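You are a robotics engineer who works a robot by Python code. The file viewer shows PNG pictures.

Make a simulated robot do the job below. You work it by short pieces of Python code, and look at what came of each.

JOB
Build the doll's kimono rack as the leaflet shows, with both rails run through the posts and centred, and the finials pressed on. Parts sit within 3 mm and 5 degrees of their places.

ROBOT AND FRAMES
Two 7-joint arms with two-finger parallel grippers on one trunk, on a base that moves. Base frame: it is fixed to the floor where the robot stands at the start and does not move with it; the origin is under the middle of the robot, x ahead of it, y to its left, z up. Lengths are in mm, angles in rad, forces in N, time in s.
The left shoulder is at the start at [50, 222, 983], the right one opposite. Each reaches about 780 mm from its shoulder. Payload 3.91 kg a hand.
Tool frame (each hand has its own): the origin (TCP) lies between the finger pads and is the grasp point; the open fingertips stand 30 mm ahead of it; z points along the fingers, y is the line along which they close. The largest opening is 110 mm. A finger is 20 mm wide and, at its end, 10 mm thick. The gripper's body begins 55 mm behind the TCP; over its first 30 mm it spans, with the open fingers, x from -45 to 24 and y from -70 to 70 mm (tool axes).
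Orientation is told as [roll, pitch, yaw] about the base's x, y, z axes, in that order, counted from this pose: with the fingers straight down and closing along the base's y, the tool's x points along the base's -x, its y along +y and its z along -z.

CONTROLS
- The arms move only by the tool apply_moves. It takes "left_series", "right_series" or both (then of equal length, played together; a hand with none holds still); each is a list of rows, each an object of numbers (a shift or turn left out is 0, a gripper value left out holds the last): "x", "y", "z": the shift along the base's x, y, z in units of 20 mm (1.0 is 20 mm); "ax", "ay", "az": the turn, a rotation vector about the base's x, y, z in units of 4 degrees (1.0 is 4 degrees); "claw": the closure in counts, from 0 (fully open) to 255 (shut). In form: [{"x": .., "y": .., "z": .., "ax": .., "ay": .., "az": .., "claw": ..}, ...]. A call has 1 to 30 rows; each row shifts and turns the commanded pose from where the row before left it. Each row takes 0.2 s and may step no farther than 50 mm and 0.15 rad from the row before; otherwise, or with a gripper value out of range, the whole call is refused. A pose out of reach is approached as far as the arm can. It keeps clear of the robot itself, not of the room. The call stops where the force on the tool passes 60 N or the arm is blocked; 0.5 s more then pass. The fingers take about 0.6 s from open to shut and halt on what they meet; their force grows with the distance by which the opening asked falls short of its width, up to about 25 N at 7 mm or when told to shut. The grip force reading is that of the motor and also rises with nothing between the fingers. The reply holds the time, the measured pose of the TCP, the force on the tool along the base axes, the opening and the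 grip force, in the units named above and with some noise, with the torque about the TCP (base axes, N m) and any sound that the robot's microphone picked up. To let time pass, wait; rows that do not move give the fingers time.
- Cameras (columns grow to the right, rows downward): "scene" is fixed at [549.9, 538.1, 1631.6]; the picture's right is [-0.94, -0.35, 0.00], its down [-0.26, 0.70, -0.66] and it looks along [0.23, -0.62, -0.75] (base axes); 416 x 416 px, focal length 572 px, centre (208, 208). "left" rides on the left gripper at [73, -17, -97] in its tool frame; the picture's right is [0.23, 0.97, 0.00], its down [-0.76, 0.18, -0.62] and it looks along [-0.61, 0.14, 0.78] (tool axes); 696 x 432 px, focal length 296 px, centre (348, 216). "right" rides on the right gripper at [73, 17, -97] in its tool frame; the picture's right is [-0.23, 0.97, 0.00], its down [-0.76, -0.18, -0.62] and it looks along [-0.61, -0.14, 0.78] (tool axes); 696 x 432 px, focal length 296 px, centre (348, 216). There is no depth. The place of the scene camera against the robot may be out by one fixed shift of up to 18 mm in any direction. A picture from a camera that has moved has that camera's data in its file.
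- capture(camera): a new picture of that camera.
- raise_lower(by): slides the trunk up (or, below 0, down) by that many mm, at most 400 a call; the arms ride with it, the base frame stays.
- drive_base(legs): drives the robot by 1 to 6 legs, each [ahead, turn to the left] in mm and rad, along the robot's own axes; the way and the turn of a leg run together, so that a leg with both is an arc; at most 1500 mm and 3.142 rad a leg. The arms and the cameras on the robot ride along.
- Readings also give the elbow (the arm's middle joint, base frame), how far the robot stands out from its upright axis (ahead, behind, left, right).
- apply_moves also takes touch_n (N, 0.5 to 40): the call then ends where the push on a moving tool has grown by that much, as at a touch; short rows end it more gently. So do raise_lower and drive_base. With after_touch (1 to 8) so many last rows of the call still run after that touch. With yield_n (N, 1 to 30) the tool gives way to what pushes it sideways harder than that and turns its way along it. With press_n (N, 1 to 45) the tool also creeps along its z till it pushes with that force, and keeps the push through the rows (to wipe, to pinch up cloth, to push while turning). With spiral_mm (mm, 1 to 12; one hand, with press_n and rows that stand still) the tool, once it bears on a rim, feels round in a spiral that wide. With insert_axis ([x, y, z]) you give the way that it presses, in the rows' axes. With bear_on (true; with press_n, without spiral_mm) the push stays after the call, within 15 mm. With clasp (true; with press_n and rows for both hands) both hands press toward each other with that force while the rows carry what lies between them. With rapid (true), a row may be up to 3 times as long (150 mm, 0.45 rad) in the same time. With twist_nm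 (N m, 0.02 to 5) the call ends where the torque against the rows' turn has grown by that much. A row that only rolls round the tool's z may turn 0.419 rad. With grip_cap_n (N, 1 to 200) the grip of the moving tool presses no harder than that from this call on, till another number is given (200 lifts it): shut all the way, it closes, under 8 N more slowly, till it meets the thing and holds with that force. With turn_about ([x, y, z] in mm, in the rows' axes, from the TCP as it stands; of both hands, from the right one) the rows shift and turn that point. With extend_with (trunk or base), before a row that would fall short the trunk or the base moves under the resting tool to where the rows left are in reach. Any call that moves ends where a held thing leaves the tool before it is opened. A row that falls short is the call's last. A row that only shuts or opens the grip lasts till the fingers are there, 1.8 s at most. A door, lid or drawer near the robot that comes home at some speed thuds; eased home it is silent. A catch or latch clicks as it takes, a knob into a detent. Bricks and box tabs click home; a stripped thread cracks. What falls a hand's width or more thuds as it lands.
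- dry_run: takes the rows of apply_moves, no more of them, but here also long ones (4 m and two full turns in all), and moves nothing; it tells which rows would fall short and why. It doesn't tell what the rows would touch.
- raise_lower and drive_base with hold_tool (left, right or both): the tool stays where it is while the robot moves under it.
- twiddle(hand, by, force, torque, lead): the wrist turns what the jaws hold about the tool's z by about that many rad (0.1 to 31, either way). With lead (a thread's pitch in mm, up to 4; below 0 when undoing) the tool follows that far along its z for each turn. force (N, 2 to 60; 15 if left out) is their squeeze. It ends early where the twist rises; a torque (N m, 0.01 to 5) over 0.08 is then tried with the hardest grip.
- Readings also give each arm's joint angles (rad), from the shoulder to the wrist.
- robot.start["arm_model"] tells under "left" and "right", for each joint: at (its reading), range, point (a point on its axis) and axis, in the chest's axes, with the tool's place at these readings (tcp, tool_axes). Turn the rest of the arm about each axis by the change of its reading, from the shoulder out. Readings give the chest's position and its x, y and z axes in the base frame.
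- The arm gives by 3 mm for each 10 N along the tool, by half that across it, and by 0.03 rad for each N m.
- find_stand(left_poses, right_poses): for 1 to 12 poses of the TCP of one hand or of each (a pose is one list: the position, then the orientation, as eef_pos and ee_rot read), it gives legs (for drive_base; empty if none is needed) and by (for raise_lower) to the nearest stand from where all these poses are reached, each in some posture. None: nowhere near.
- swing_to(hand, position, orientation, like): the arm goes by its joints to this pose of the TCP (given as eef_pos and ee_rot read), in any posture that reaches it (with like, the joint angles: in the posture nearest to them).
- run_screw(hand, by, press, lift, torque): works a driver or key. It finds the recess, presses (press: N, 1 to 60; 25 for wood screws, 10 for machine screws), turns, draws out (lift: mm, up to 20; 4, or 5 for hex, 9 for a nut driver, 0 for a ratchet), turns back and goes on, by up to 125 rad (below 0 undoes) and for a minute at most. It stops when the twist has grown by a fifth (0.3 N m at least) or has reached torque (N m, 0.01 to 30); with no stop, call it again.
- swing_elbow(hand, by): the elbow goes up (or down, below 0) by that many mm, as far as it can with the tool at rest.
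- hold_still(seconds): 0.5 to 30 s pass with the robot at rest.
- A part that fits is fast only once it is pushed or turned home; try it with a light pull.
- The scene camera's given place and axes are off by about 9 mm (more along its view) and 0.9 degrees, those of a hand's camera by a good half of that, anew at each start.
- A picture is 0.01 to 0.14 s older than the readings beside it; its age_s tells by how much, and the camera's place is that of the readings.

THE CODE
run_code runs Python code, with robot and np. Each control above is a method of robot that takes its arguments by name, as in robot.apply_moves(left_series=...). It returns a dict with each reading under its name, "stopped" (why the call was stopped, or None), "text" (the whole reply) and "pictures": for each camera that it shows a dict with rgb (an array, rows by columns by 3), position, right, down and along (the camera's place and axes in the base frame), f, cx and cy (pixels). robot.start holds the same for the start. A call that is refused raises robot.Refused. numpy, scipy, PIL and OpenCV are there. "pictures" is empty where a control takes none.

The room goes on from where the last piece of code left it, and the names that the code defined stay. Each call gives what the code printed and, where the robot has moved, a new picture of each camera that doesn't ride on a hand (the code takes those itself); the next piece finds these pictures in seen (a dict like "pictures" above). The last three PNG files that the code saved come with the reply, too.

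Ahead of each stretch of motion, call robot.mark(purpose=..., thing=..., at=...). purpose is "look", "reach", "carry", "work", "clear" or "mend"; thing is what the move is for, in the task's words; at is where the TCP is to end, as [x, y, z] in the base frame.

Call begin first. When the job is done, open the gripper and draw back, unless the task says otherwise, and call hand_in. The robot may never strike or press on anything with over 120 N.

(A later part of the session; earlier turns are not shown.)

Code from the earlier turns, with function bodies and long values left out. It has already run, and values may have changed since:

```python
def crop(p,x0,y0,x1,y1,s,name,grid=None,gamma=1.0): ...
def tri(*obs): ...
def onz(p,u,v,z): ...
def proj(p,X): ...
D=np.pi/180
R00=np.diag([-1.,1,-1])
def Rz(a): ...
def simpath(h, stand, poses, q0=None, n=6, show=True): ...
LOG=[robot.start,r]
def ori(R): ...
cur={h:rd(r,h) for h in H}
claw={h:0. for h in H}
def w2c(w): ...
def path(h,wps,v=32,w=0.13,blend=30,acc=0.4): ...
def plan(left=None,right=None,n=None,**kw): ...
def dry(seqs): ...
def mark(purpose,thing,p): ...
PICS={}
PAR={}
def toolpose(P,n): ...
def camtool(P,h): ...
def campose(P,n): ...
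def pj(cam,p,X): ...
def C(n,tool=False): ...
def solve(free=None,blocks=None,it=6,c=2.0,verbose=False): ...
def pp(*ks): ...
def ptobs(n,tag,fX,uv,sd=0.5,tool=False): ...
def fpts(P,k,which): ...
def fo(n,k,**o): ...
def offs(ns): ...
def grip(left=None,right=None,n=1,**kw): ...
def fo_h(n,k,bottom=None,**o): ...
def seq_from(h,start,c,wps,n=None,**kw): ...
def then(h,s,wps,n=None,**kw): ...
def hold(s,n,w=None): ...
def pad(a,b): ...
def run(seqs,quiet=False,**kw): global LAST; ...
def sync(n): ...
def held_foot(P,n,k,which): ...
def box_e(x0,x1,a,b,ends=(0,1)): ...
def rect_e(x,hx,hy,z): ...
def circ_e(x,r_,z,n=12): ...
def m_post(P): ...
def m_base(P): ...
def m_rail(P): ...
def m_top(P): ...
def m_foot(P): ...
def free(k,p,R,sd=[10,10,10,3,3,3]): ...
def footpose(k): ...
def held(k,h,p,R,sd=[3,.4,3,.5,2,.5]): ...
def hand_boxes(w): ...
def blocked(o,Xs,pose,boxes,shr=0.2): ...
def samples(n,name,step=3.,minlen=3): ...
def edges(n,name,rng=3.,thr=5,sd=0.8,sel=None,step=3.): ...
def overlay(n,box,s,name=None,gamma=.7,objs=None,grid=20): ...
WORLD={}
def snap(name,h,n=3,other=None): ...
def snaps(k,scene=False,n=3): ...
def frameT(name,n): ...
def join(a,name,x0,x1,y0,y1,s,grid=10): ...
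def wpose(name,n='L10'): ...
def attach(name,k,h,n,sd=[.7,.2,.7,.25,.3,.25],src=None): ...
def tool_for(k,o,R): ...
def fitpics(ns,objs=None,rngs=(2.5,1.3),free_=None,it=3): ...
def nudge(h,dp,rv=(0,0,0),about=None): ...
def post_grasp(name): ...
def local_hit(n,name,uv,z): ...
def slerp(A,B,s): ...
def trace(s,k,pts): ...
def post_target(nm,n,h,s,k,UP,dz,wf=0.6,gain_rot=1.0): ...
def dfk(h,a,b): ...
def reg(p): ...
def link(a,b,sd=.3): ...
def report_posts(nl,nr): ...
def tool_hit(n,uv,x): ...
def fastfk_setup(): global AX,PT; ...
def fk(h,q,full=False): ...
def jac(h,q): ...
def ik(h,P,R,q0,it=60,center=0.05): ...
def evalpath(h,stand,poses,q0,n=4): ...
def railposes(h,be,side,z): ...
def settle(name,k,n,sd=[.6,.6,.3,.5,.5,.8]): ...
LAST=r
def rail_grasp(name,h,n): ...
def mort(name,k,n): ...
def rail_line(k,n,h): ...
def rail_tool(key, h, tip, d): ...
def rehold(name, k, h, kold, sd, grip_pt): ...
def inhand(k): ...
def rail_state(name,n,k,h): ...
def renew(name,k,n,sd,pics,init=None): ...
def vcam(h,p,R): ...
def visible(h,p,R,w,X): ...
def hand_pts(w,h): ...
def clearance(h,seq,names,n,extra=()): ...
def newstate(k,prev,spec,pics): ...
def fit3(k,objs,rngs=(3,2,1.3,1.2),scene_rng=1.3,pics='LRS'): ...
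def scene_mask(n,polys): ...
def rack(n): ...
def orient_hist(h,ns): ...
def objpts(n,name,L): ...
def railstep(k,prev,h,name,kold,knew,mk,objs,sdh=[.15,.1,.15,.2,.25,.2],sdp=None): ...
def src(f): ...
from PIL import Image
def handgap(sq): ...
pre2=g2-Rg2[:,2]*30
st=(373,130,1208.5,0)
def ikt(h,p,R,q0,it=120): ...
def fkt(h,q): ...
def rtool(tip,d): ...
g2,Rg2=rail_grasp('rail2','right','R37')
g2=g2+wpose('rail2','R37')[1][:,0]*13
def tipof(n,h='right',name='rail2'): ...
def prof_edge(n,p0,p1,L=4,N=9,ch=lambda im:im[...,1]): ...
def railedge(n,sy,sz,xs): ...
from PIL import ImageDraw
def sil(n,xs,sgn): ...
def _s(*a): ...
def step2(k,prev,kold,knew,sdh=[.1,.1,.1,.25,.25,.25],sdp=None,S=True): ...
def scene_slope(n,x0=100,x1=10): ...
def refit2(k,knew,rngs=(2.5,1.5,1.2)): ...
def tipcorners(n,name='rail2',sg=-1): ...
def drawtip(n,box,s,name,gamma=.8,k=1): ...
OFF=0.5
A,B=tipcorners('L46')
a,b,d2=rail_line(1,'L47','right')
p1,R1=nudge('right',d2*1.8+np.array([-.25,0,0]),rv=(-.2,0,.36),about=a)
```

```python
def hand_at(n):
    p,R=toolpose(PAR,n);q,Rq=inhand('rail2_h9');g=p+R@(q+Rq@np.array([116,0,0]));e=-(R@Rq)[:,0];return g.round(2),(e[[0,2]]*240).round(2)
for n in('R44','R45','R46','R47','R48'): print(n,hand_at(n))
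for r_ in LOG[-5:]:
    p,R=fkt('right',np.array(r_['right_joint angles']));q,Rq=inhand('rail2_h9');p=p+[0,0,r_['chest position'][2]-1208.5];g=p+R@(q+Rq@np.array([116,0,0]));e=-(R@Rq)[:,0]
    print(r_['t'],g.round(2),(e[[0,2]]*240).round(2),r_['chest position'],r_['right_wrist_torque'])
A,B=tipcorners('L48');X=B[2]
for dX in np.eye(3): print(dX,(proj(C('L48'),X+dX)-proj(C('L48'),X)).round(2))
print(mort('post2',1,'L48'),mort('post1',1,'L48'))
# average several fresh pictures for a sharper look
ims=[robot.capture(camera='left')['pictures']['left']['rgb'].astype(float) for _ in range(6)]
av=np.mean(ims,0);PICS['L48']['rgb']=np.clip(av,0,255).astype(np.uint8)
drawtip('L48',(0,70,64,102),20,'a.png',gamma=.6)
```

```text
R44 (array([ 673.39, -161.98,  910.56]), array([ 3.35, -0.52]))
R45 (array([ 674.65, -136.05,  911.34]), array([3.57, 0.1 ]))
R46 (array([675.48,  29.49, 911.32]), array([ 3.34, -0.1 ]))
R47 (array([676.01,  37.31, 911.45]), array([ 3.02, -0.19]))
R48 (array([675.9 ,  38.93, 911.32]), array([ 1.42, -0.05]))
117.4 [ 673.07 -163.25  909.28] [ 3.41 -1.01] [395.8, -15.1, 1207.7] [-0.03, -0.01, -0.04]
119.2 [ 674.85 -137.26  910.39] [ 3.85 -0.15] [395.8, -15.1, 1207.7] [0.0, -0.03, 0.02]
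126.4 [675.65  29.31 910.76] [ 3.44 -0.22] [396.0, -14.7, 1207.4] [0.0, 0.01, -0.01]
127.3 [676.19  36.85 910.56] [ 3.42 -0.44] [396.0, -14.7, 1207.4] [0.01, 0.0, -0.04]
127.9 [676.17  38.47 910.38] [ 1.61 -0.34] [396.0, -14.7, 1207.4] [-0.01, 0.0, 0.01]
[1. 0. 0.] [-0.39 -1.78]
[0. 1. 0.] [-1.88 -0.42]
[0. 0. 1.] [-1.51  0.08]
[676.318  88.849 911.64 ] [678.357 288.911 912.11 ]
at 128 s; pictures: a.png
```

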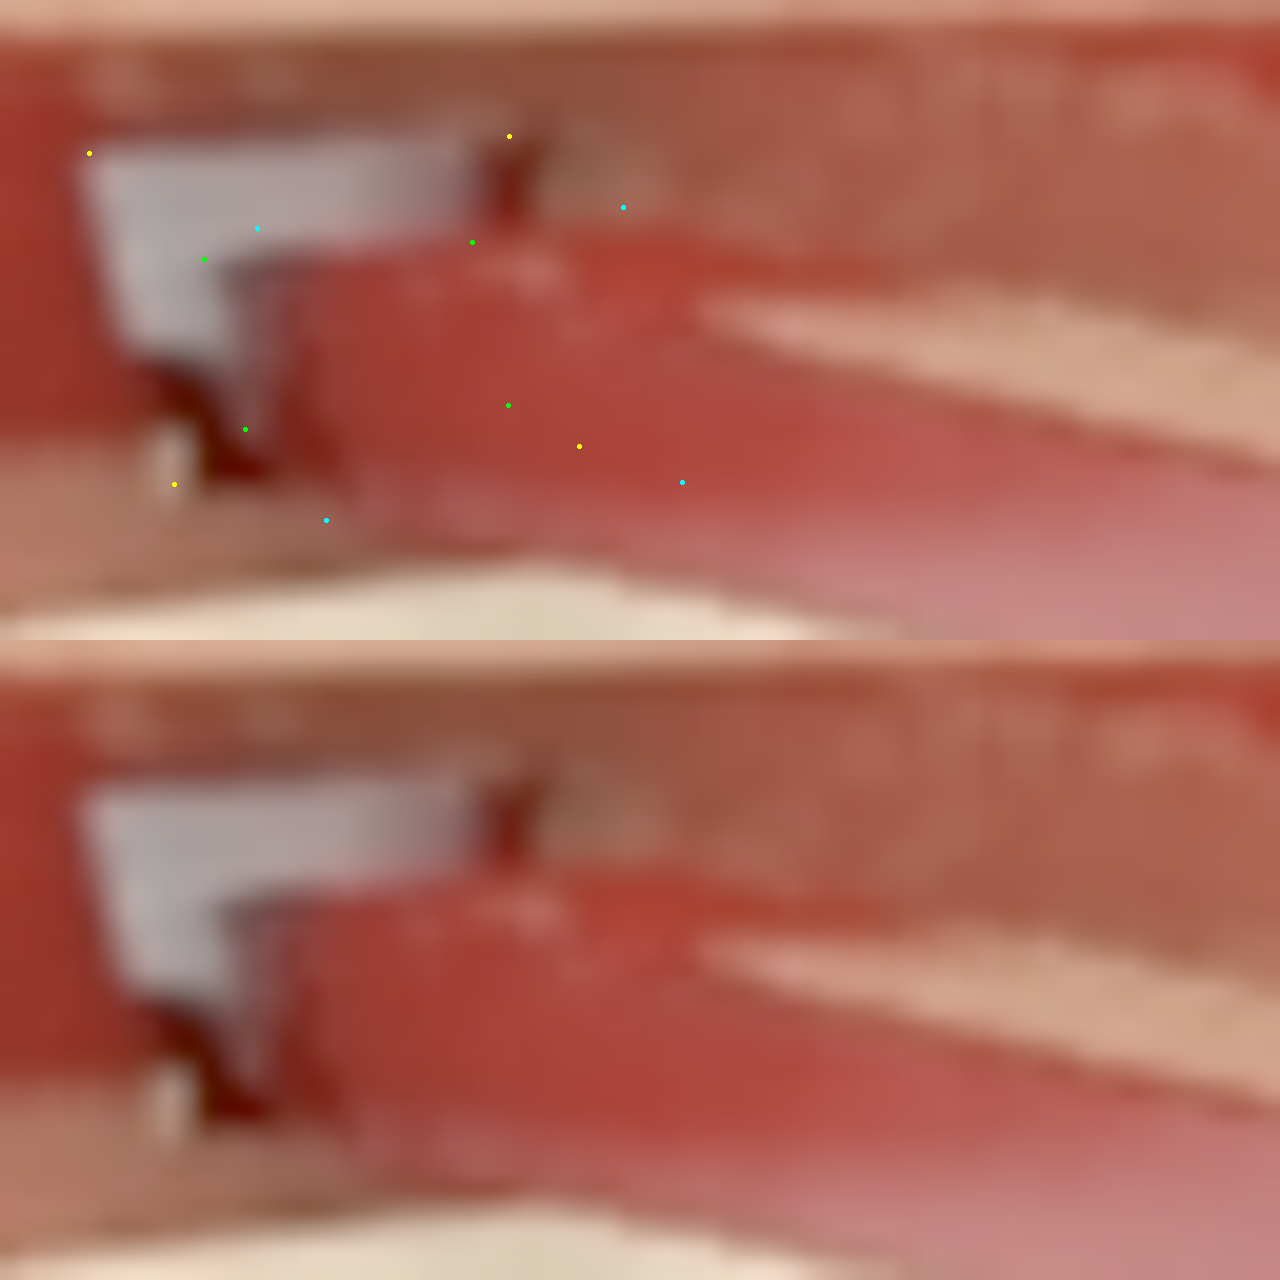

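```python
p,R=cur['right'];c=claw['right'];p1=p+[0,0,.05];tgt=p1+d2*13
mark('work','upper rail into the left post',tgt)
r=run({'right':[(p1+d2*x,R,c) for x in (2,4.5,7.5,10.5,13)]},touch_n=2.5)
step2(49,48,'rail2_h11','rail2_h12',sdh=[.1,.1,.1,.25,.25,.25],sdp=dict(post1=[.3,.6,.3,2.5,.7,.5]))
overlay('L49',(0,55,160,135),8,'a.png',objs=['rail2','post1'])
overlay('S49',(180,215,250,310),10,'b.png',objs=['rail2','post1'])
```

```text
t 129.3 stopped: None
 r p [660.   31.4 911.9] dp [ 1.6 -0.8 -0.7] dR [ 0.24 -0.24 -0.01] F [-0.9 -0.2  0.5] M [-0.04 -0.05 -0.01] w 10.6 f 24.8 q [-0.07  1.01 -1.14  2.17  1.34  0.63 -2.49] el [ 421. -335. 1032.]
 chest z 1207.4 ["right joints allow a turn about the tool's z of: [5.411, -0.524]"]
post1 base [678.16 288.77 772.29] top [678.16 290.05 982.28] lean u,v (deg) [-0.    0.35] yaw -1.5
post2 base [676.51  89.5  771.84] top [676.44  88.39 981.84] lean u,v (deg) [-0.02 -0.3 ] yaw 0.4
bar holes [677.76 288.56 765.84] [676.71  88.57 766.01] feet [678.17 288.41 759.55] [676.94  88.73 759.66]
rail2_h12 [-0.01 -0.   -0.01 -0.01  0.   -0.01] +- [0.1  0.1  0.1  0.24 0.1  0.24]
tip (along,u,z) [203.96  -0.08   1.24] end [-45.2   -0.11  -0.34] roll -0.08
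tool [658.53  31.4  911.45]
at 129 s; pictures: scene, a.png, b.png
```

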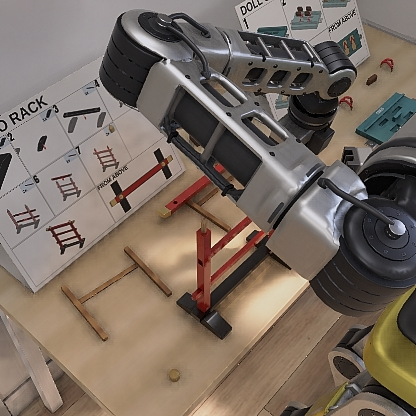

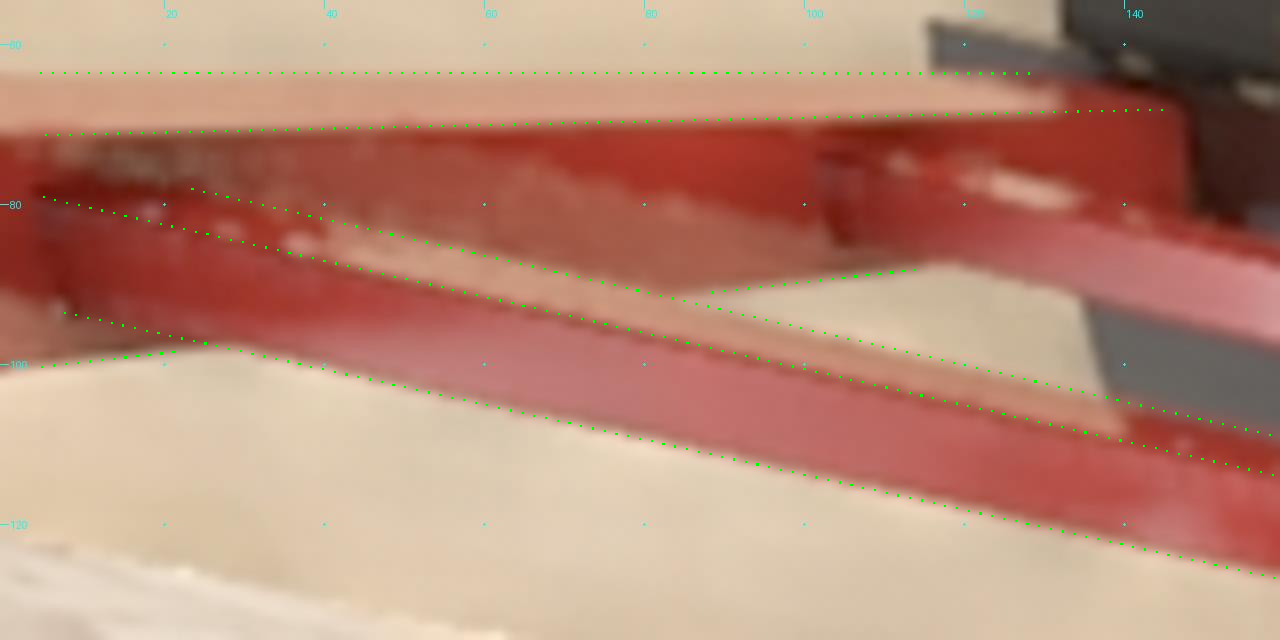

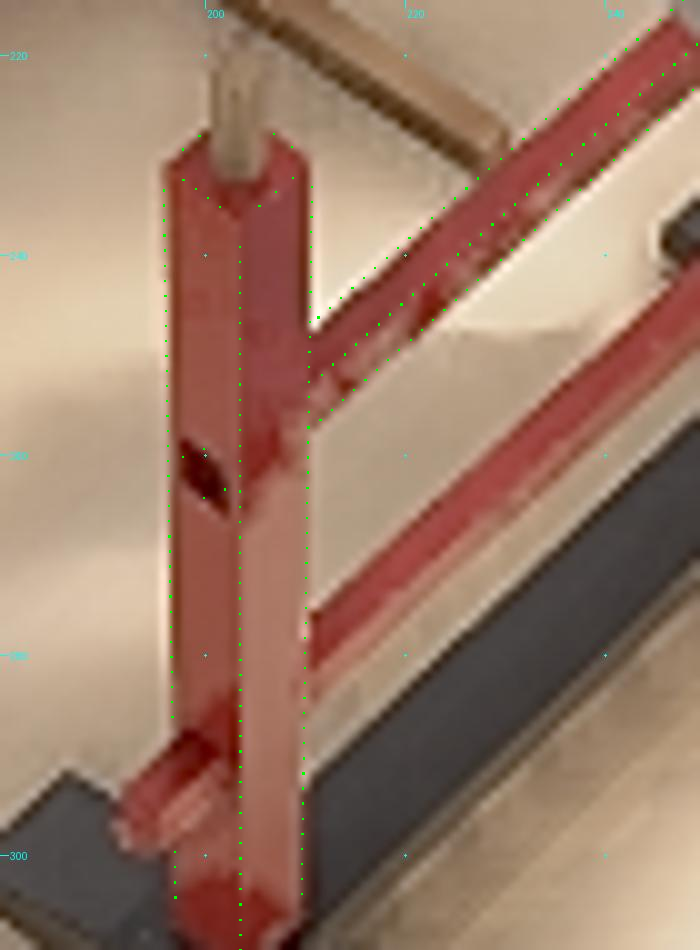

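```python
print(wpose('rail2','R49')[0],wpose('rail1','L49')[0])
p,R=cur['right'];c=claw['right'];p1=p+[0,0,.15];tgt=p1+d2*20.3
mark('work','upper rail, centring it',tgt)
r=run({'right':[(p1+d2*x,R,c) for x in (3,7.5,12.5,17,20.3)]},touch_n=2.5)
step2(50,49,'rail2_h12','rail2_h13',sdh=[.1,.1,.1,.25,.25,.25],sdp=dict(post1=[.3,.6,.3,2.5,.7,.5]))
print(wpose('rail2','R50')[0],wpose('rail1','L50')[0])
overlay('L50',(290,100,420,230),8,'a.png',objs=['rail2','post2','rail1'])
overlay('S50',(180,215,250,310),10,'b.png',objs=['rail2','post1','rail1'])
```

```text
[677.035 168.132 912.315] [677.397 191.131 831.479]
t 130.7 stopped: None
 r p [659.5  52.1 912.6] dp [ 0.8 -0.4 -0.2] dR [0.26 0.   0.11] F [-0.4  1.   0.4] M [-0.04  0.01 -0.02] w 10.6 f 25.6 q [-0.08  0.94 -1.14  2.17  1.4   0.59 -2.59] el [ 419. -320. 1017.]
 chest z 1207.4 ["right joints allow a turn about the tool's z of: [5.585, -2.618]"]
post1 base [678.09 288.71 772.29] top [678.46 292.57 982.25] lean u,v (deg) [0.1  1.05] yaw -1.6
post2 base [676.52  89.56 771.85] top [676.77  88.21 981.85] lean u,v (deg) [ 0.07 -0.37] yaw 0.4
bar holes [677.77 288.56 765.84] [676.72  88.56 766.03] feet [678.18 288.4  759.54] [676.92  88.77 759.68]
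rail2_h13 [-0.   -0.   -0.   -0.01 -0.01 -0.  ] +- [0.1  0.1  0.1  0.24 0.11 0.25]
tip (along,u,z) [224.78  -0.16   1.22] end [-24.38  -0.04  -0.32] roll 0.06
tool [659.02  52.11 911.59]
[677.396 188.86  912.363] [677.434 191.188 831.472]
at 131 s; pictures: scene, a.png, b.png
```

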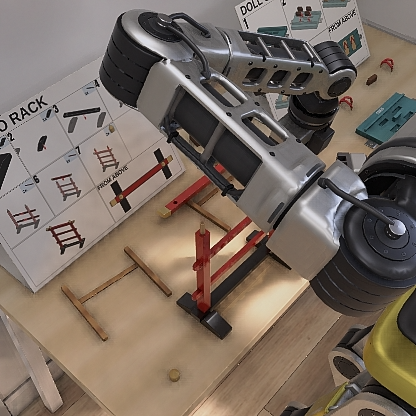

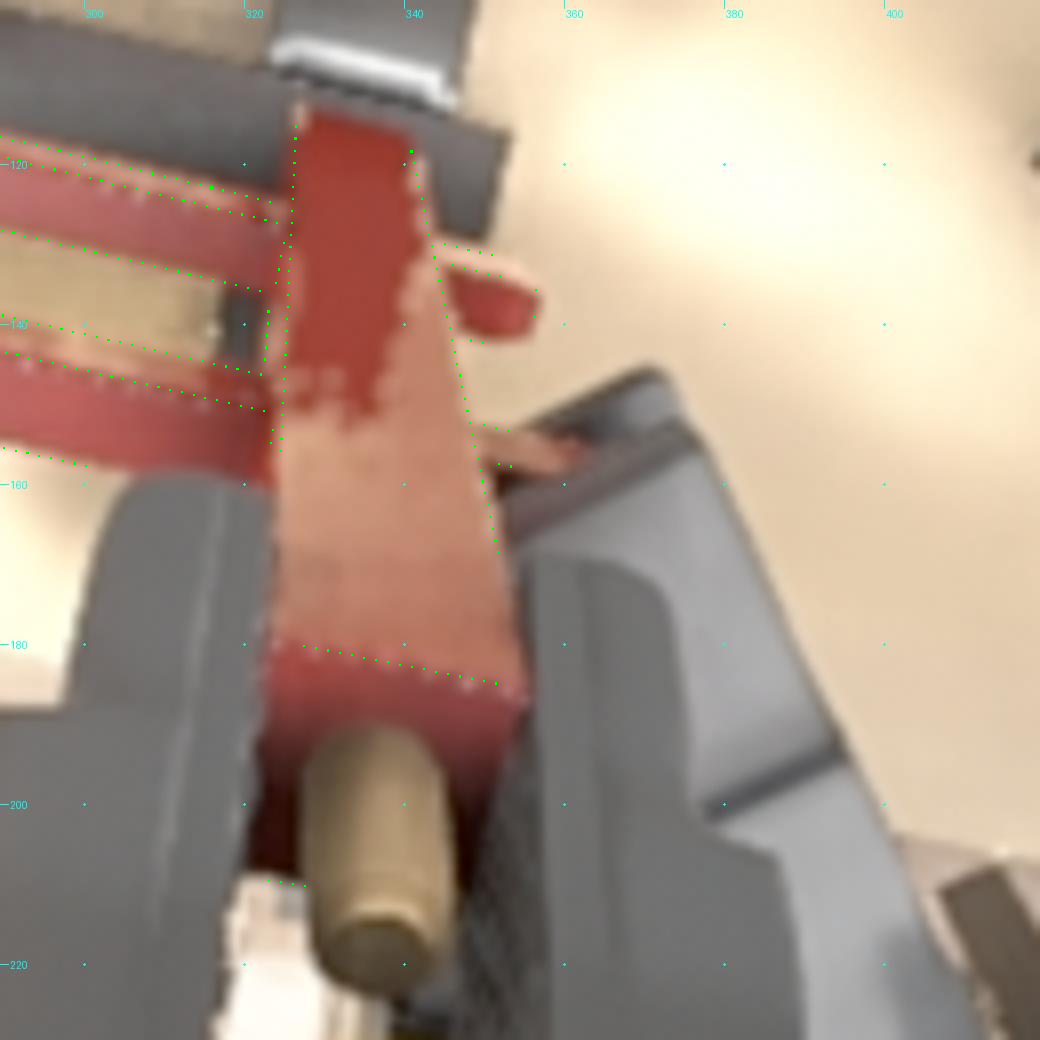

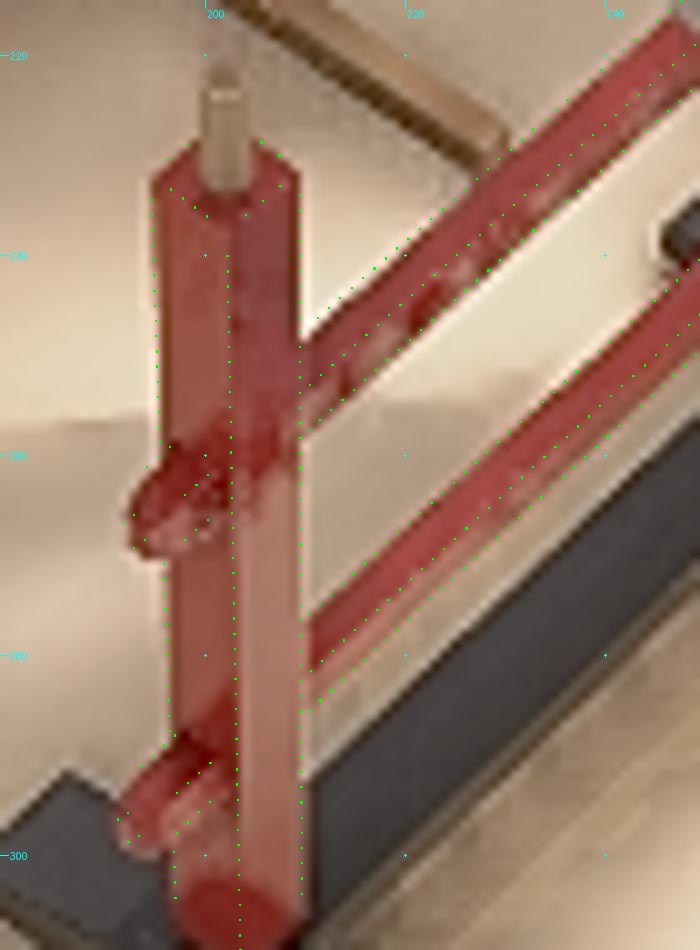

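```python
settle('rail2','rail2_f50','R50',sd=[.4,.7,.6,.4,.3,.3])
sync('R50');p,R=cur['right'];z=R[:,2]
o1,R1=wpose('rail1','L50');print(o1+R1[:,0]*124.5,o1-R1[:,0]*124.5)
g1=np.array([p[0],p[1]-.3,831.7])
c0=dict(claw);claw['right']=w2c(26)
RW=[(p-z*24+[0,-3,0],R),(g1-z*24+[0,-3,0],R),(g1,R)]
sq=plan(right=RW,v=18,blend=9);claw.update(c0)
print(clearance('right',sq['right'],['rail1','rail2'],'L50'),clearance('right',sq['right'],['post2','base','footB'],'L50'));dry(sq)
```

```text
[676.258  66.7   830.228] [678.611 315.677 832.717]
[ 7.  9. 15. 15. 19. 17. 16.  9.  6.  6.] [ 4. 13. 23. 23. 23. 23. 23. 13.  5.  2.]
10 rows; dry: every row is in reach
at 131 s; pictures: scene
```

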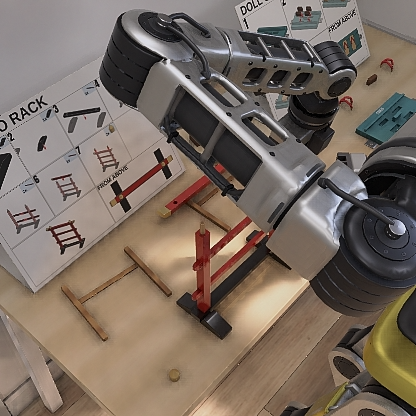

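```python
mark('clear','upper rail',p-z*24)
grip(right=26,quiet=True)
g1=np.array([p[0],p[1]-.5,831.4])
RW=[(p-z*24+[0,-3,0],R),(g1-z*24+[0,-3,0],R),(g1,R)]
mark('reach','lower rail, its right end, to centre it again',g1)
r=run(plan(right=RW,v=18,blend=9))
snaps(51,scene=True);link('R50','R51');link('L50','L51',.15);Pk=['L51','R51','S51']
newstate(51,'L50',dict(post1=[.3,.5,.2,1.,.5,.4],post2=[.2,.3,.15,.2,.2,.3],rail1=[.4,.7,.6,.6,.3,.2],rail2=[.4,1.2,.6,.6,.3,.2]),Pk)
def refit3(k,rngs=(2.5,1.5,1.2),R_=('post2','post1','footB','base','top','rail1'),L_=('post1','rail1','base','footA','footB','post2','rail2'),S_=('post1','footA')):
    for rng in rngs:
        for nm in L_: edges('L%s'%k,nm,rng=rng)
        for nm in S_: edges('S%s'%k,nm,rng=min(rng,1.5))
        for nm in R_: edges('R%s'%k,nm,rng=min(rng,2))
        solve(it=3)
    rack('L%s'%k)
    for nm in('rail1','rail2'):
        o,R=wpose(nm,'L%s'%k);print(nm,o.round(2),'ends',(o+R[:,0]*124.5).round(1),(o-R[:,0]*124.5).round(1))
    print('tools',toolpose(PAR,'L%s'%k)[0].round(2),toolpose(PAR,'R%s'%k)[0].round(2))
refit3(51)
overlay('L51',(290,100,420,230),8,'a.png',objs=['rail2','post2','rail1'])
overlay('R51',(150,120,520,260),3.6,'b.png',objs=['rail2','post2','rail1','base'])
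```

```text
t 133.7 stopped: None
 r p [658.4  52.1 832.2] dp [-0.6  0.5  0.8] dR [-0.37 -0.44  0.08] F [-0.  -0.5  0. ] M [-0.04 -0.04 -0.03] w 26.0 f 0.1 q [-0.02  0.82 -1.25  1.84  1.13  0.71 -2.31] el [ 422. -293.  989.]
 chest z 1207.8 ["right joints allow a turn about the tool's z of: [5.411, -2.443]"]
post1 base [678.01 288.66 772.29] top [678.08 292.83 982.25] lean u,v (deg) [0.02 1.14] yaw -1.7
post2 base [676.72  89.52 771.89] top [676.61  88.12 981.89] lean u,v (deg) [-0.03 -0.38] yaw 0.6
bar holes [677.76 288.6  765.84] [676.68  88.6  766.01] feet [678.18 288.4  759.53] [676.9   88.81 759.69]
rail1 [677.53 190.79 831.83] ends [676.6  66.3 830.3] [678.5 315.3 833.3]
rail2 [677.24 189.54 912.41] ends [676.2  65.  911.3] [678.2 314.  913.5]
tools [672.3   88.54 992.21] [658.53  51.48 831.8 ]
at 134 s; pictures: scene, a.png, b.png
```

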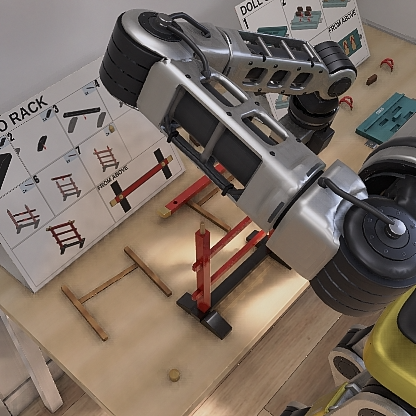

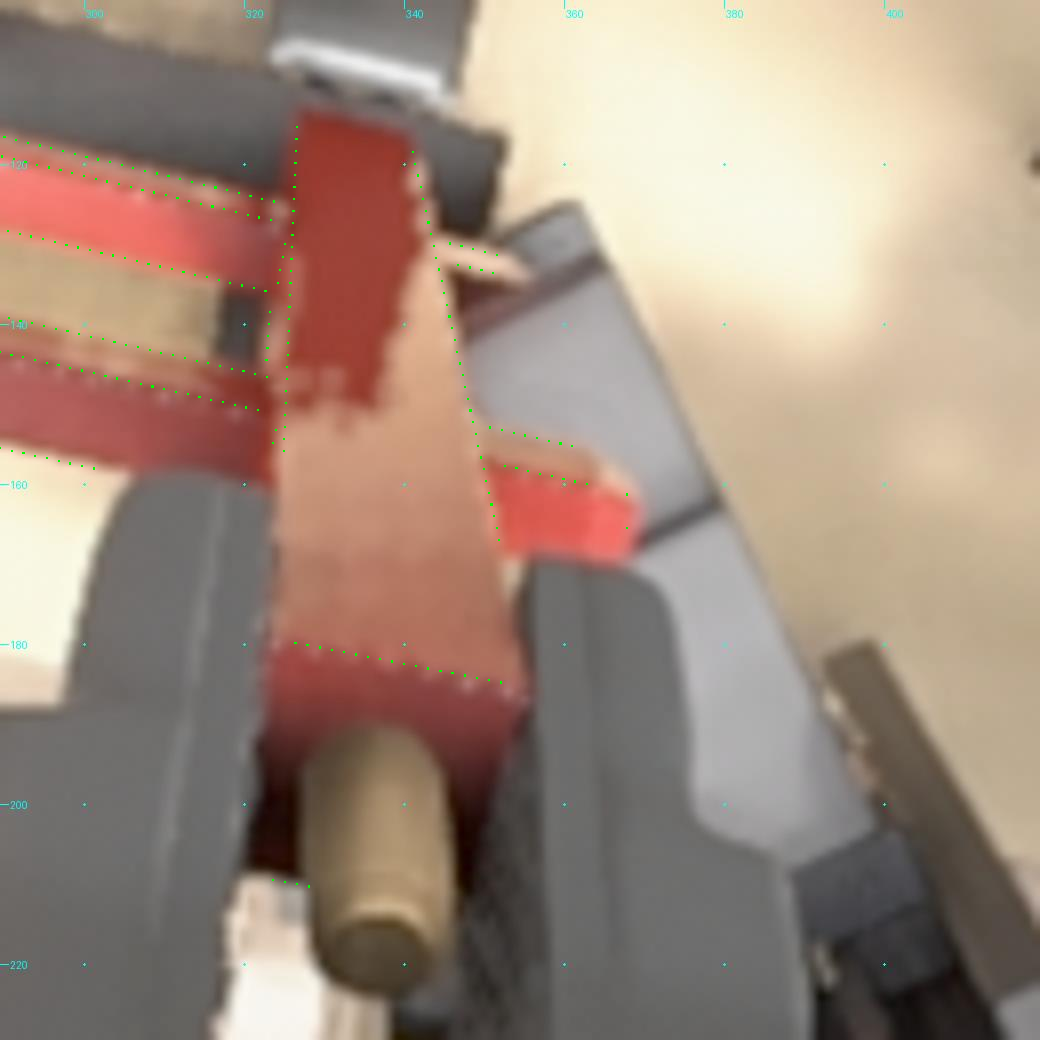

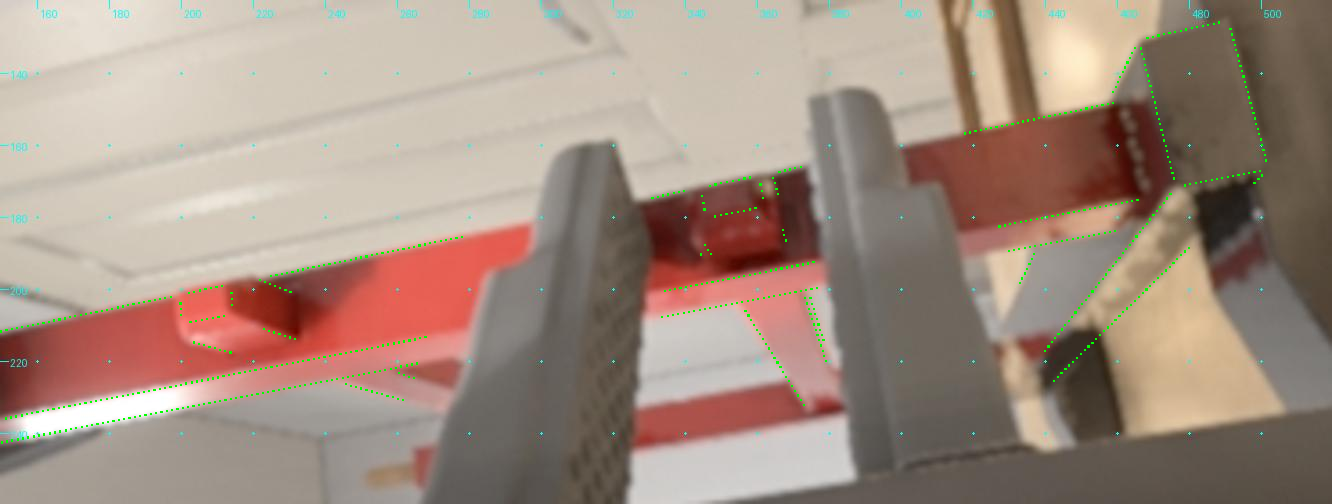

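```python
p,R=cur['right'];p=p+[0,0,-.15]
tgt=p+[0,-2.5,0]
mark('work','lower rail, centring it again',tgt)
r=run({'right':[(p,R,w2c(8))]+[(p+[0,-x,0],R,w2c(8)) for x in(0.0,1.2,2.5)]})
snaps(52,scene=True);link('R51','R52',.2);link('L51','L52',.15);Pk=['L52','R52','S52']
newstate(52,'L51',dict(post1=[.3,.5,.2,1.5,.5,.4],post2=[.2,.3,.15,.2,.2,.3],rail1=[.4,1.5,.6,.6,.3,.2],rail2=[.4,1.5,.6,.6,.3,.2]),Pk)
PAR['rail1_52'][1]-=2.3
refit3(52,R_=('post2','post1','footB','base','rail1','rail2'))
overlay('L52',(290,100,420,230),8,'a.png',objs=['rail2','post2','rail1'])
overlay('S52',(180,215,250,310),10,'b.png',objs=['rail2','post1','rail1'])
```

```text
t 135.0 stopped: None
 r p [658.3  50.2 831.1] dp [-0.7  1.  -0.1] dR [-0.37 -0.44  0.08] F [-0.  -0.2  0.6] M [-0.03  0.01 -0.01] w 11.1 f 10.7 q [-0.02  0.82 -1.25  1.84  1.13  0.71 -2.31] el [ 429. -300.  993.]
 chest z 1207.8 ["right joints allow a turn about the tool's z of: [5.411, -2.443]"]
post1 base [678.01 288.58 772.26] top [678.04 293.26 982.21] lean u,v (deg) [0.01 1.28] yaw -1.8
post2 base [676.79  89.49 771.88] top [676.61  87.96 981.88] lean u,v (deg) [-0.05 -0.42] yaw 0.6
bar holes [677.76 288.63 765.84] [676.66  88.64 766.01] feet [678.19 288.4  759.53] [676.89  88.84 759.71]
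rail1 [677.33 189.56 832.01] ends [676.5  65.1 830.8] [678.2 314.1 833.2]
rail2 [677.39 189.37 912.58] ends [676.7  64.9 911.9] [678.1 313.9 913.3]
tools [672.46  88.45 992.35] [658.48  49.58 831.75]
at 135 s; pictures: scene, a.png, b.png
```

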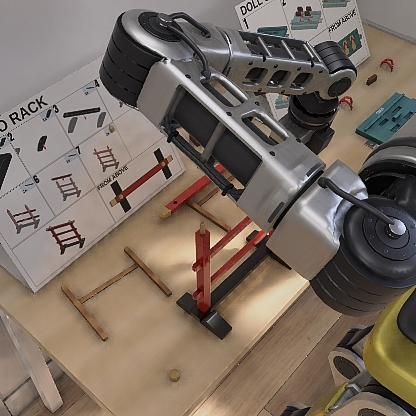

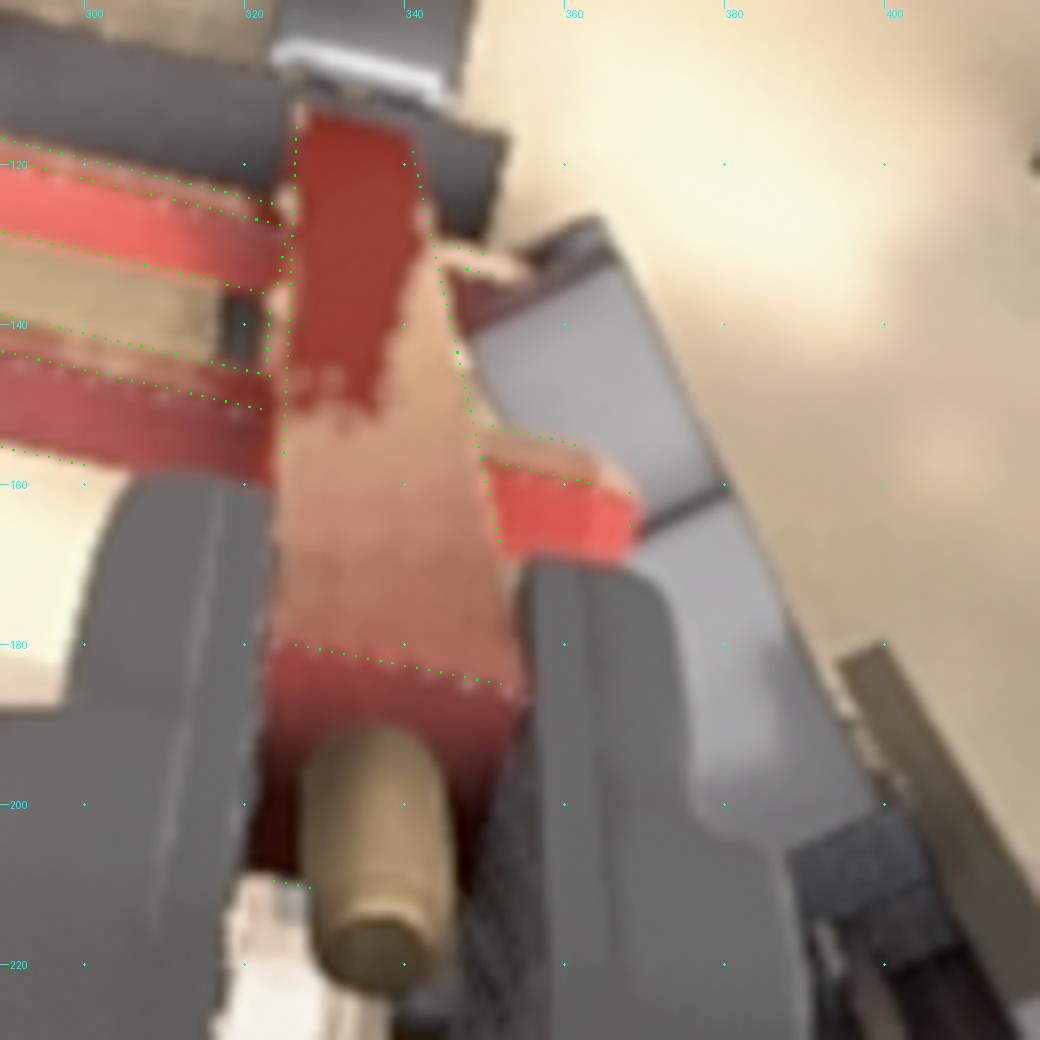

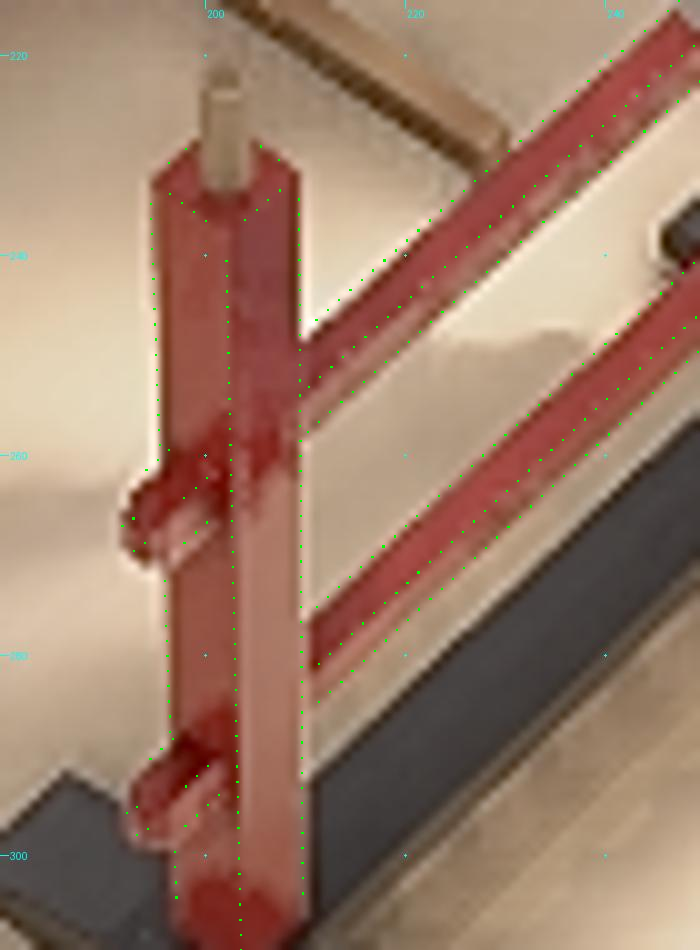

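```python
print(WORLD['post1'][0](PAR)[1]);print(WORLD['top'][0](PAR)[1],PAR['top'] if 'top' in PAR else [k for k in PAR if 'top' in k])
# replay of the earlier retreat from post 1, against the peg
sv=cur['right'],claw['right'];cur['right']=(np.array([677.6,288.3,984.4]),ori(Rz(180)));claw['right']=w2c(34)
Rr=ori(Rz(180));pr=cur['right'][0]
RW=[(pr+[20,0,45],Rr,34),((765,200,1060),slerp(Rr,Rg2,.2)),((795,-30,960),slerp(Rr,Rg2,.7)),(g2-Rg2[:,2]*75,Rg2,30),(pre2,Rg2,30)]
f,T=path('right',RW);ss=[f(t) for t in np.linspace(0,4,17)]
peg=[((np.array([677.5,288.,982]),np.eye(3)),[([-4,-4,0],[4,4,26])])]
print(clearance('right',ss,[],'L52',extra=peg));cur['right'],claw['right']=sv
for n in ('R34','R35','R36','R32'):
    print(n,proj(C(n),np.array([[638,407,739.5],[638,407,752],[638,407,764.]])).round(1).tolist())
crop(PICS['R36'],245,110,285,150,20,'a.png',grid=10);crop(PICS['L32'],0,150,80,260,10,'b.png',grid=10);crop(PICS['S52'],160,360,190,390,25,'c.png',grid=10)
print(proj(C('L32'),np.array([[638,407,739.5],[638,407,752],[638,407,764.]])),proj(C('S52'),np.array([[638,407,739.5],[638,407,752],[638,407,764.]])))
```

```text
[([0, np.float64(-7.724524734072898), np.float64(-7.762486483639769)], [np.float64(209.2003189033686), np.float64(7.724524734072898), np.float64(7.762486483639769)]), ([np.float64(-25.998387878970313), np.float64(-4.857578798707193), np.float64(-4.873323435620131)], [0, np.float64(4.857578798707193), np.float64(4.873323435620131)]), ([np.float64(209.2003189033686), -3.5, -3.5], [np.float64(233.2003189033686), 3.5, 3.5])]
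[([np.float64(-145.97346391305246), np.float64(-8.90271118672875), np.float64(-6.27474097056879)], [np.float64(145.97346391305246), np.float64(8.90271118672875), np.float64(6.27474097056879)])] [121.973   8.903   6.275  99.737   4.27 ]
[13. 13. 13. 13. 12. 10. 10. 11. 15. 19. 24. 29. 35. 41. 48. 55. 62.]
R34 [[262.9, 127.5], [260.6, 131.6], [258.2, 135.8]]
R35 [[262.9, 127.6], [260.5, 131.7], [258.2, 135.9]]
R36 [[263.0, 127.5], [260.7, 131.6], [258.3, 135.7]]
R32 [[262.9, 127.5], [260.6, 131.6], [258.2, 135.8]]
[[-88.25  190.129]
 [-16.733 202.143]
 [ 47.895 212.999]] [[173.789 377.151]
 [173.522 373.761]
 [173.261 370.442]]
at 135 s; pictures: a.png, b.png, c.png
```

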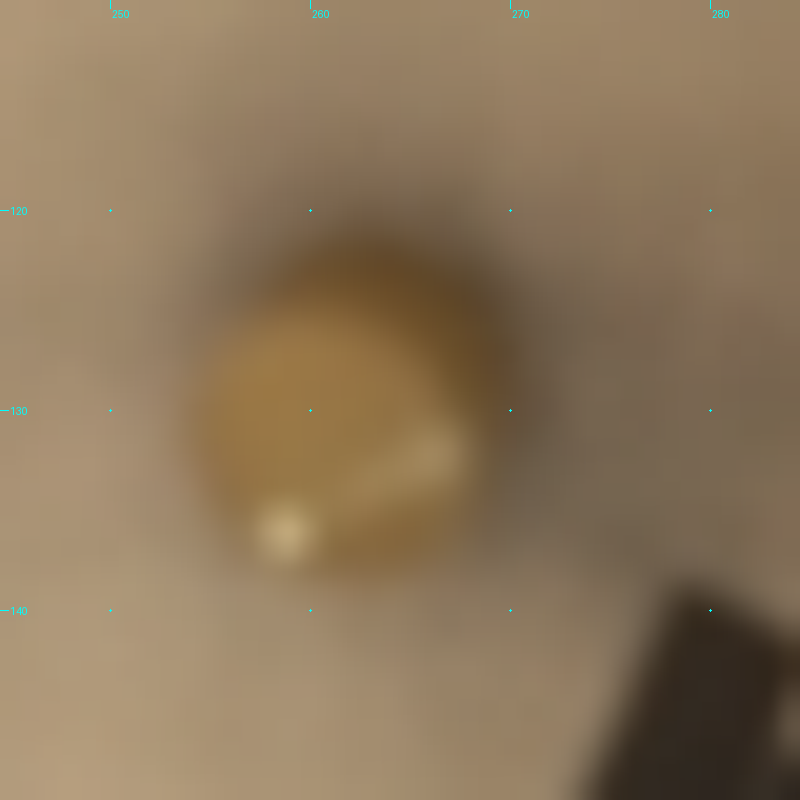

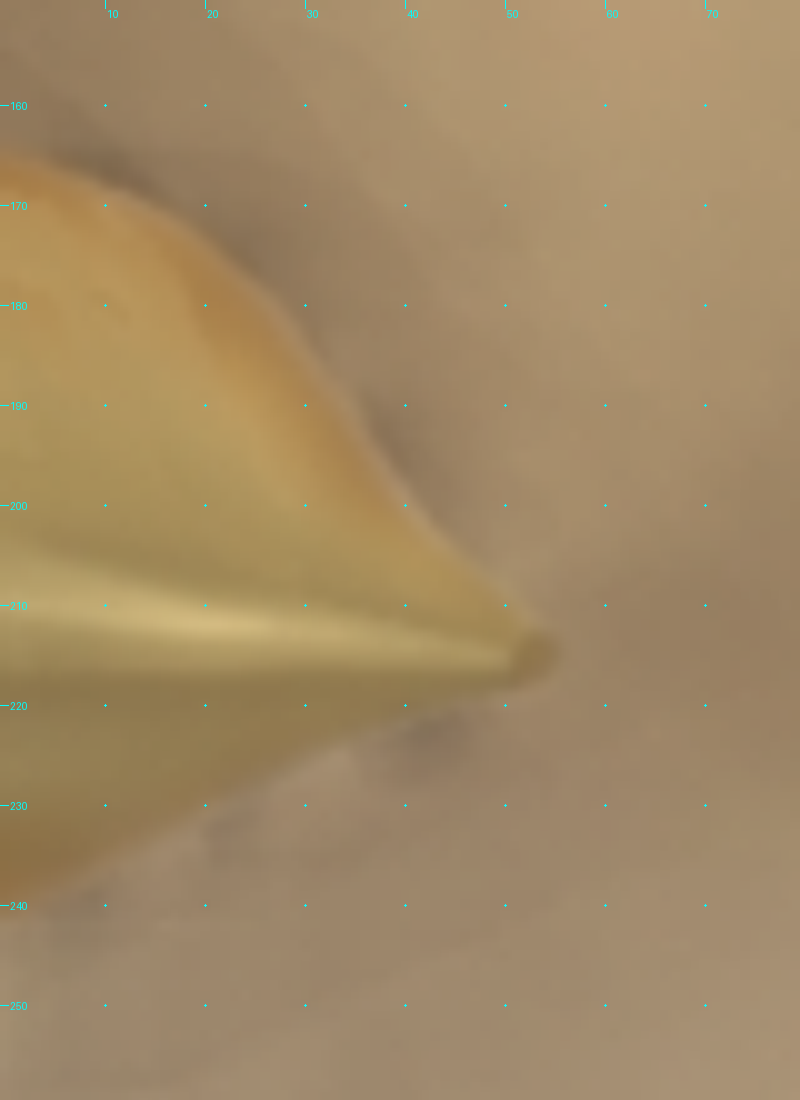

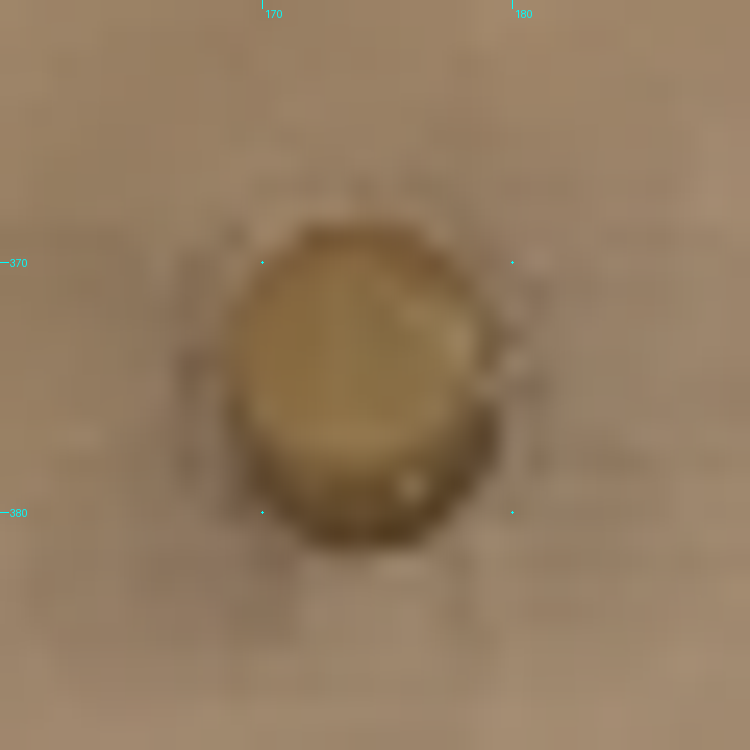

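```python
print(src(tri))
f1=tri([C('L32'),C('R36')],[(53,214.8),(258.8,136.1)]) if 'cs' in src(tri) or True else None
print(f1)
```

```text
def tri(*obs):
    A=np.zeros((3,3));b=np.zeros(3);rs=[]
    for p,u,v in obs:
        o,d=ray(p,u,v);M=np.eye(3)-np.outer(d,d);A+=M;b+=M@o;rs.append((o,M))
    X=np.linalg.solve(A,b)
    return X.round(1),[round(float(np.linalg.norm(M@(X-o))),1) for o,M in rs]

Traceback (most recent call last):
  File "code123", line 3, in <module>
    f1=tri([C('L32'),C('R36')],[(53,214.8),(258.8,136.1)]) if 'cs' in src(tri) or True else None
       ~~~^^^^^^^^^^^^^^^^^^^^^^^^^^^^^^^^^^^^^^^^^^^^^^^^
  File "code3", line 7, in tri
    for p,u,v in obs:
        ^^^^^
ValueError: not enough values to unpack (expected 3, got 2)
at 135 s; pictures: none, as the robot has not moved
```

```python
f1,e=tri((C('L32'),53,214.8),(C('R36'),258.8,136.1));print(f1,e, onz(C('S52'),174,373.5,753))
ot,Rt=wpose('top','R38');print(ot,Rt.round(4))
yt=np.arctan2(Rt[1,0],Rt[0,0])/D+90;print(yt)
RT=ori(Rz(yt+90));gT=ot+Rt[:,0]*48;gT[2]=778.0
RF=ori(Rz(-90));gF=np.array([f1[0],f1[1],771.2])
sync('R52');pR,RR=cur['right'];pL,RL=cur['left'];z=RR[:,2]
RW=[(pR-z*24+[0,-6,0],RR,26),((660,-5,865),slerp(RR,RT,.15),30),((800,-15,875),slerp(RR,RT,.7),36),(gT+[0,0,62],RT,36),(gT+[0,0,26],RT,36)]
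LW=[(pL-RL[:,2]*72,RL,34),((665,200,1075),slerp(RL,RF,.3)),((665,370,1045),slerp(RL,RF,.75)),((655,412,930),RF),(gF+[0,0,70],RF),(gF+[0,0,32],RF)]
c0=dict(claw);claw['left']=w2c(34);claw['right']=w2c(26)
sq=plan(left=LW,right=RW,blend=22);claw.update(c0)
RACK=['post1','post2','base','footA','footB','rail1','rail2']
print(clearance('left',sq['left'],RACK,'L52'));print(clearance('right',sq['right'],RACK+['top'],'L52'));print(handgap(sq))
dry(sq)
ql=LAST['left_joint angles'];qr=LAST['right_joint angles']
more=[(gF,RF),((640,400,950),RF),((628,300,1040),RF),((678,288,1045),RF),((678,288,1026),RF)]
simpath('left',st,[('w%d'%i,w[0],w[1]@R00.T) for i,w in enumerate(LW+more)],q0=ql)
moreR=[(gT,RT),((880,0,900),RT),((760,100,1050),RT),((677,140,1050),RT),((677,140,1010),RT)]
simpath('right',st,[('w%d'%i,w[0],w[1]@R00.T) for i,w in enumerate(RW+moreR)],q0=qr)
c=w2c(34);sl=[(np.array(w[0],float),w[1],c) for w in LW+more];sr=[(np.array(w[0],float),w[1],c) for w in RW+moreR];sr=sr[:1]+sr
dry({'left':sl,'right':sr})
```

```text
[637.7 406.4 764.6] [0.1, 0.1] [637.4 406.5 753. ]
[890.777  38.047 756.582] [[-0.004  1.    -0.006]
 [-1.    -0.004 -0.001]
 [-0.001  0.006  1.   ]]
-0.2528226021003519
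[ 9. 12. 19. 30. 37. 58. 74. 50. 34. 27. 19. 32. 54. 65. 55. 60. 64. 58. 49. 49. 48. 48.]
[ 6. 13. 23. 34. 44. 49. 55. 57. 54. 54. 56. 59. 66. 77. 83. 79. 67. 58. 48. 33. 19. 14.]
[106. 125. 141. 147. 160. 178. 199. 220. 241. 265. 288. 312. 329. 339. 346. 353. 357. 357. 361. 364. 365. 365.]
22 rows; dry: left hand would fall short: row 9, 10, 11, 12, 13, 14, 15, 16, 17, 18, 19, 20, 21, 22 (row 9: the arm would meet the robot's body; short by 26.0 mm and 0.105 rad; no clear posture reaches the last pose from here; it does with the base -200.0 mm ahead and 0.0 to the left; with extend_with the robot looks for a place from which the rows are in reach)
l w0           err   0.0 0.000 way   0.0 q [ 1.94  0.08 -1.69  2.08  1.66 -1.4  -1.15] marg 0.43 elbow [ 702.  357. 1313.]
l w1           err   0.0 0.000 way   0.0 q [ 1.96  0.49 -1.7   2.32  1.73 -1.45 -0.87] marg 0.20 elbow [ 675.  475. 1310.]
l w2           err   0.0 0.000 way   0.0 q [ 1.71  1.24 -1.6   2.46  1.62 -1.61 -0.75] marg 0.06 elbow [ 538.  627. 1224.]
l w3           err   0.0 0.000 way   0.0 q [ 1.02  1.39 -1.37  2.38  1.25 -1.41 -0.56] marg 0.13 elbow [ 488.  641. 1173.]
l w4           err   0.0 0.000 way   0.0 q [ 0.62  1.29 -1.28  2.27  0.95 -1.27 -0.53] marg 0.24 elbow [ 487.  632. 1128.]
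l w5           err   0.0 0.000 way   0.0 q [ 0.48  1.22 -1.22  2.17  0.87 -1.22 -0.55] marg 0.34 elbow [ 485.  625. 1104.]
l w6           err   0.0 0.000 way   0.0 q [ 0.4   1.15 -1.2   2.08  0.81 -1.18 -0.58] marg 0.44 elbow [ 483.  617. 1084.]
l w7           err   0.0 0.000 way   0.0 q [ 0.91  1.39 -1.2   2.46  1.28 -1.49 -0.5 ] marg 0.05 elbow [ 485.  642. 1170.]
l w8           err  13.2 0.045 way  26.5 q [ 1.76  0.98 -1.65  2.49  1.69 -1.53 -0.02] marg 0.02 elbow [ 603.  588. 1241.]
l w9           err   0.0 0.000 way   6.4 q [ 1.78  0.89 -1.68  2.34  1.7  -1.52 -0.13] marg 0.17 elbow [ 622.  571. 1248.]
l w10          err   0.0 0.000 way   0.0 q [ 1.71  0.89 -1.69  2.35  1.63 -1.5  -0.12] marg 0.16 elbow [ 624.  571. 1234.]
r w0           err   0.0 0.000 way   0.0 q [-0.47  0.69 -0.68  1.86  0.46  0.51 -1.82] marg 0.65 elbow [ 329. -272.  990.]
r w1           err   0.0 0.000 way   0.0 q [-0.67  0.65 -0.35  2.16  0.22  0.05 -1.47] marg 0.36 elbow [ 287. -267. 1009.]
r w2           err   0.0 0.000 way   0.0 q [ 0.48  0.71 -0.85  2.03  0.6  -1.34 -0.78] marg 0.48 elbow [ 542. -275. 1005.]
r w3           err   0.0 0.000 way   0.0 q [ 1.14  0.42 -1.45  1.19  1.22 -1.37 -0.78] marg 0.63 elbow [ 678. -195. 1093.]
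r w4           err   0.0 0.000 way   0.0 q [ 1.06  0.37 -1.42  1.09  1.17 -1.32 -0.83] marg 0.69 elbow [ 673. -182. 1073.]
r w5           err   0.0 0.000 way   0.0 q [ 1.    0.33 -1.38  1.01  1.11 -1.29 -0.88] marg 0.72 elbow [ 668. -170. 1057.]
r w6           err   0.0 0.000 way   0.0 q [ 1.3   0.47 -1.55  1.36  1.36 -1.42 -0.67] marg 0.58 elbow [ 687. -210. 1137.]
r w7           err   0.0 0.000 way   0.0 q [ 1.76  0.37 -1.68  1.83  1.74 -1.49 -0.13] marg 0.52 elbow [ 703. -182. 1261.]
r w8           err   0.0 0.000 way   0.0 q [ 1.81  0.24 -1.67  2.02  1.76 -1.43  0.18] marg 0.49 elbow [ 709. -145. 1276.]
r w9           err   0.0 0.000 way   0.0 q [ 1.7   0.24 -1.72  2.02  1.64 -1.41  0.21] marg 0.49 elbow [ 715. -143. 1245.]
11 rows; dry: left hand would fall short: row 3, 4, 5, 6, 7, 8, 9, 10, 11 (row 3: the arm would meet the robot's body; short by 141.0 mm and 0.576 rad; no clear posture reaches the last pose from here; it does with the base -100.0 mm ahead and 0.0 to the left; with extend_with the robot looks for a place from which the rows are in reach)
right hand would fall short: row 10, 11 (row 10: the arm would meet the robot's body; short by 71.0 mm and 0.0 rad; no clear posture reaches the last pose from here; it does with the base -100.0 mm ahead and 0.0 to the left; it does with the tool turned by [0.0, 0.524, 0.0] rad about the base axes; with extend_with the robot looks for a place from which the rows are in reach)
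at 135 s; pictures: scene
```

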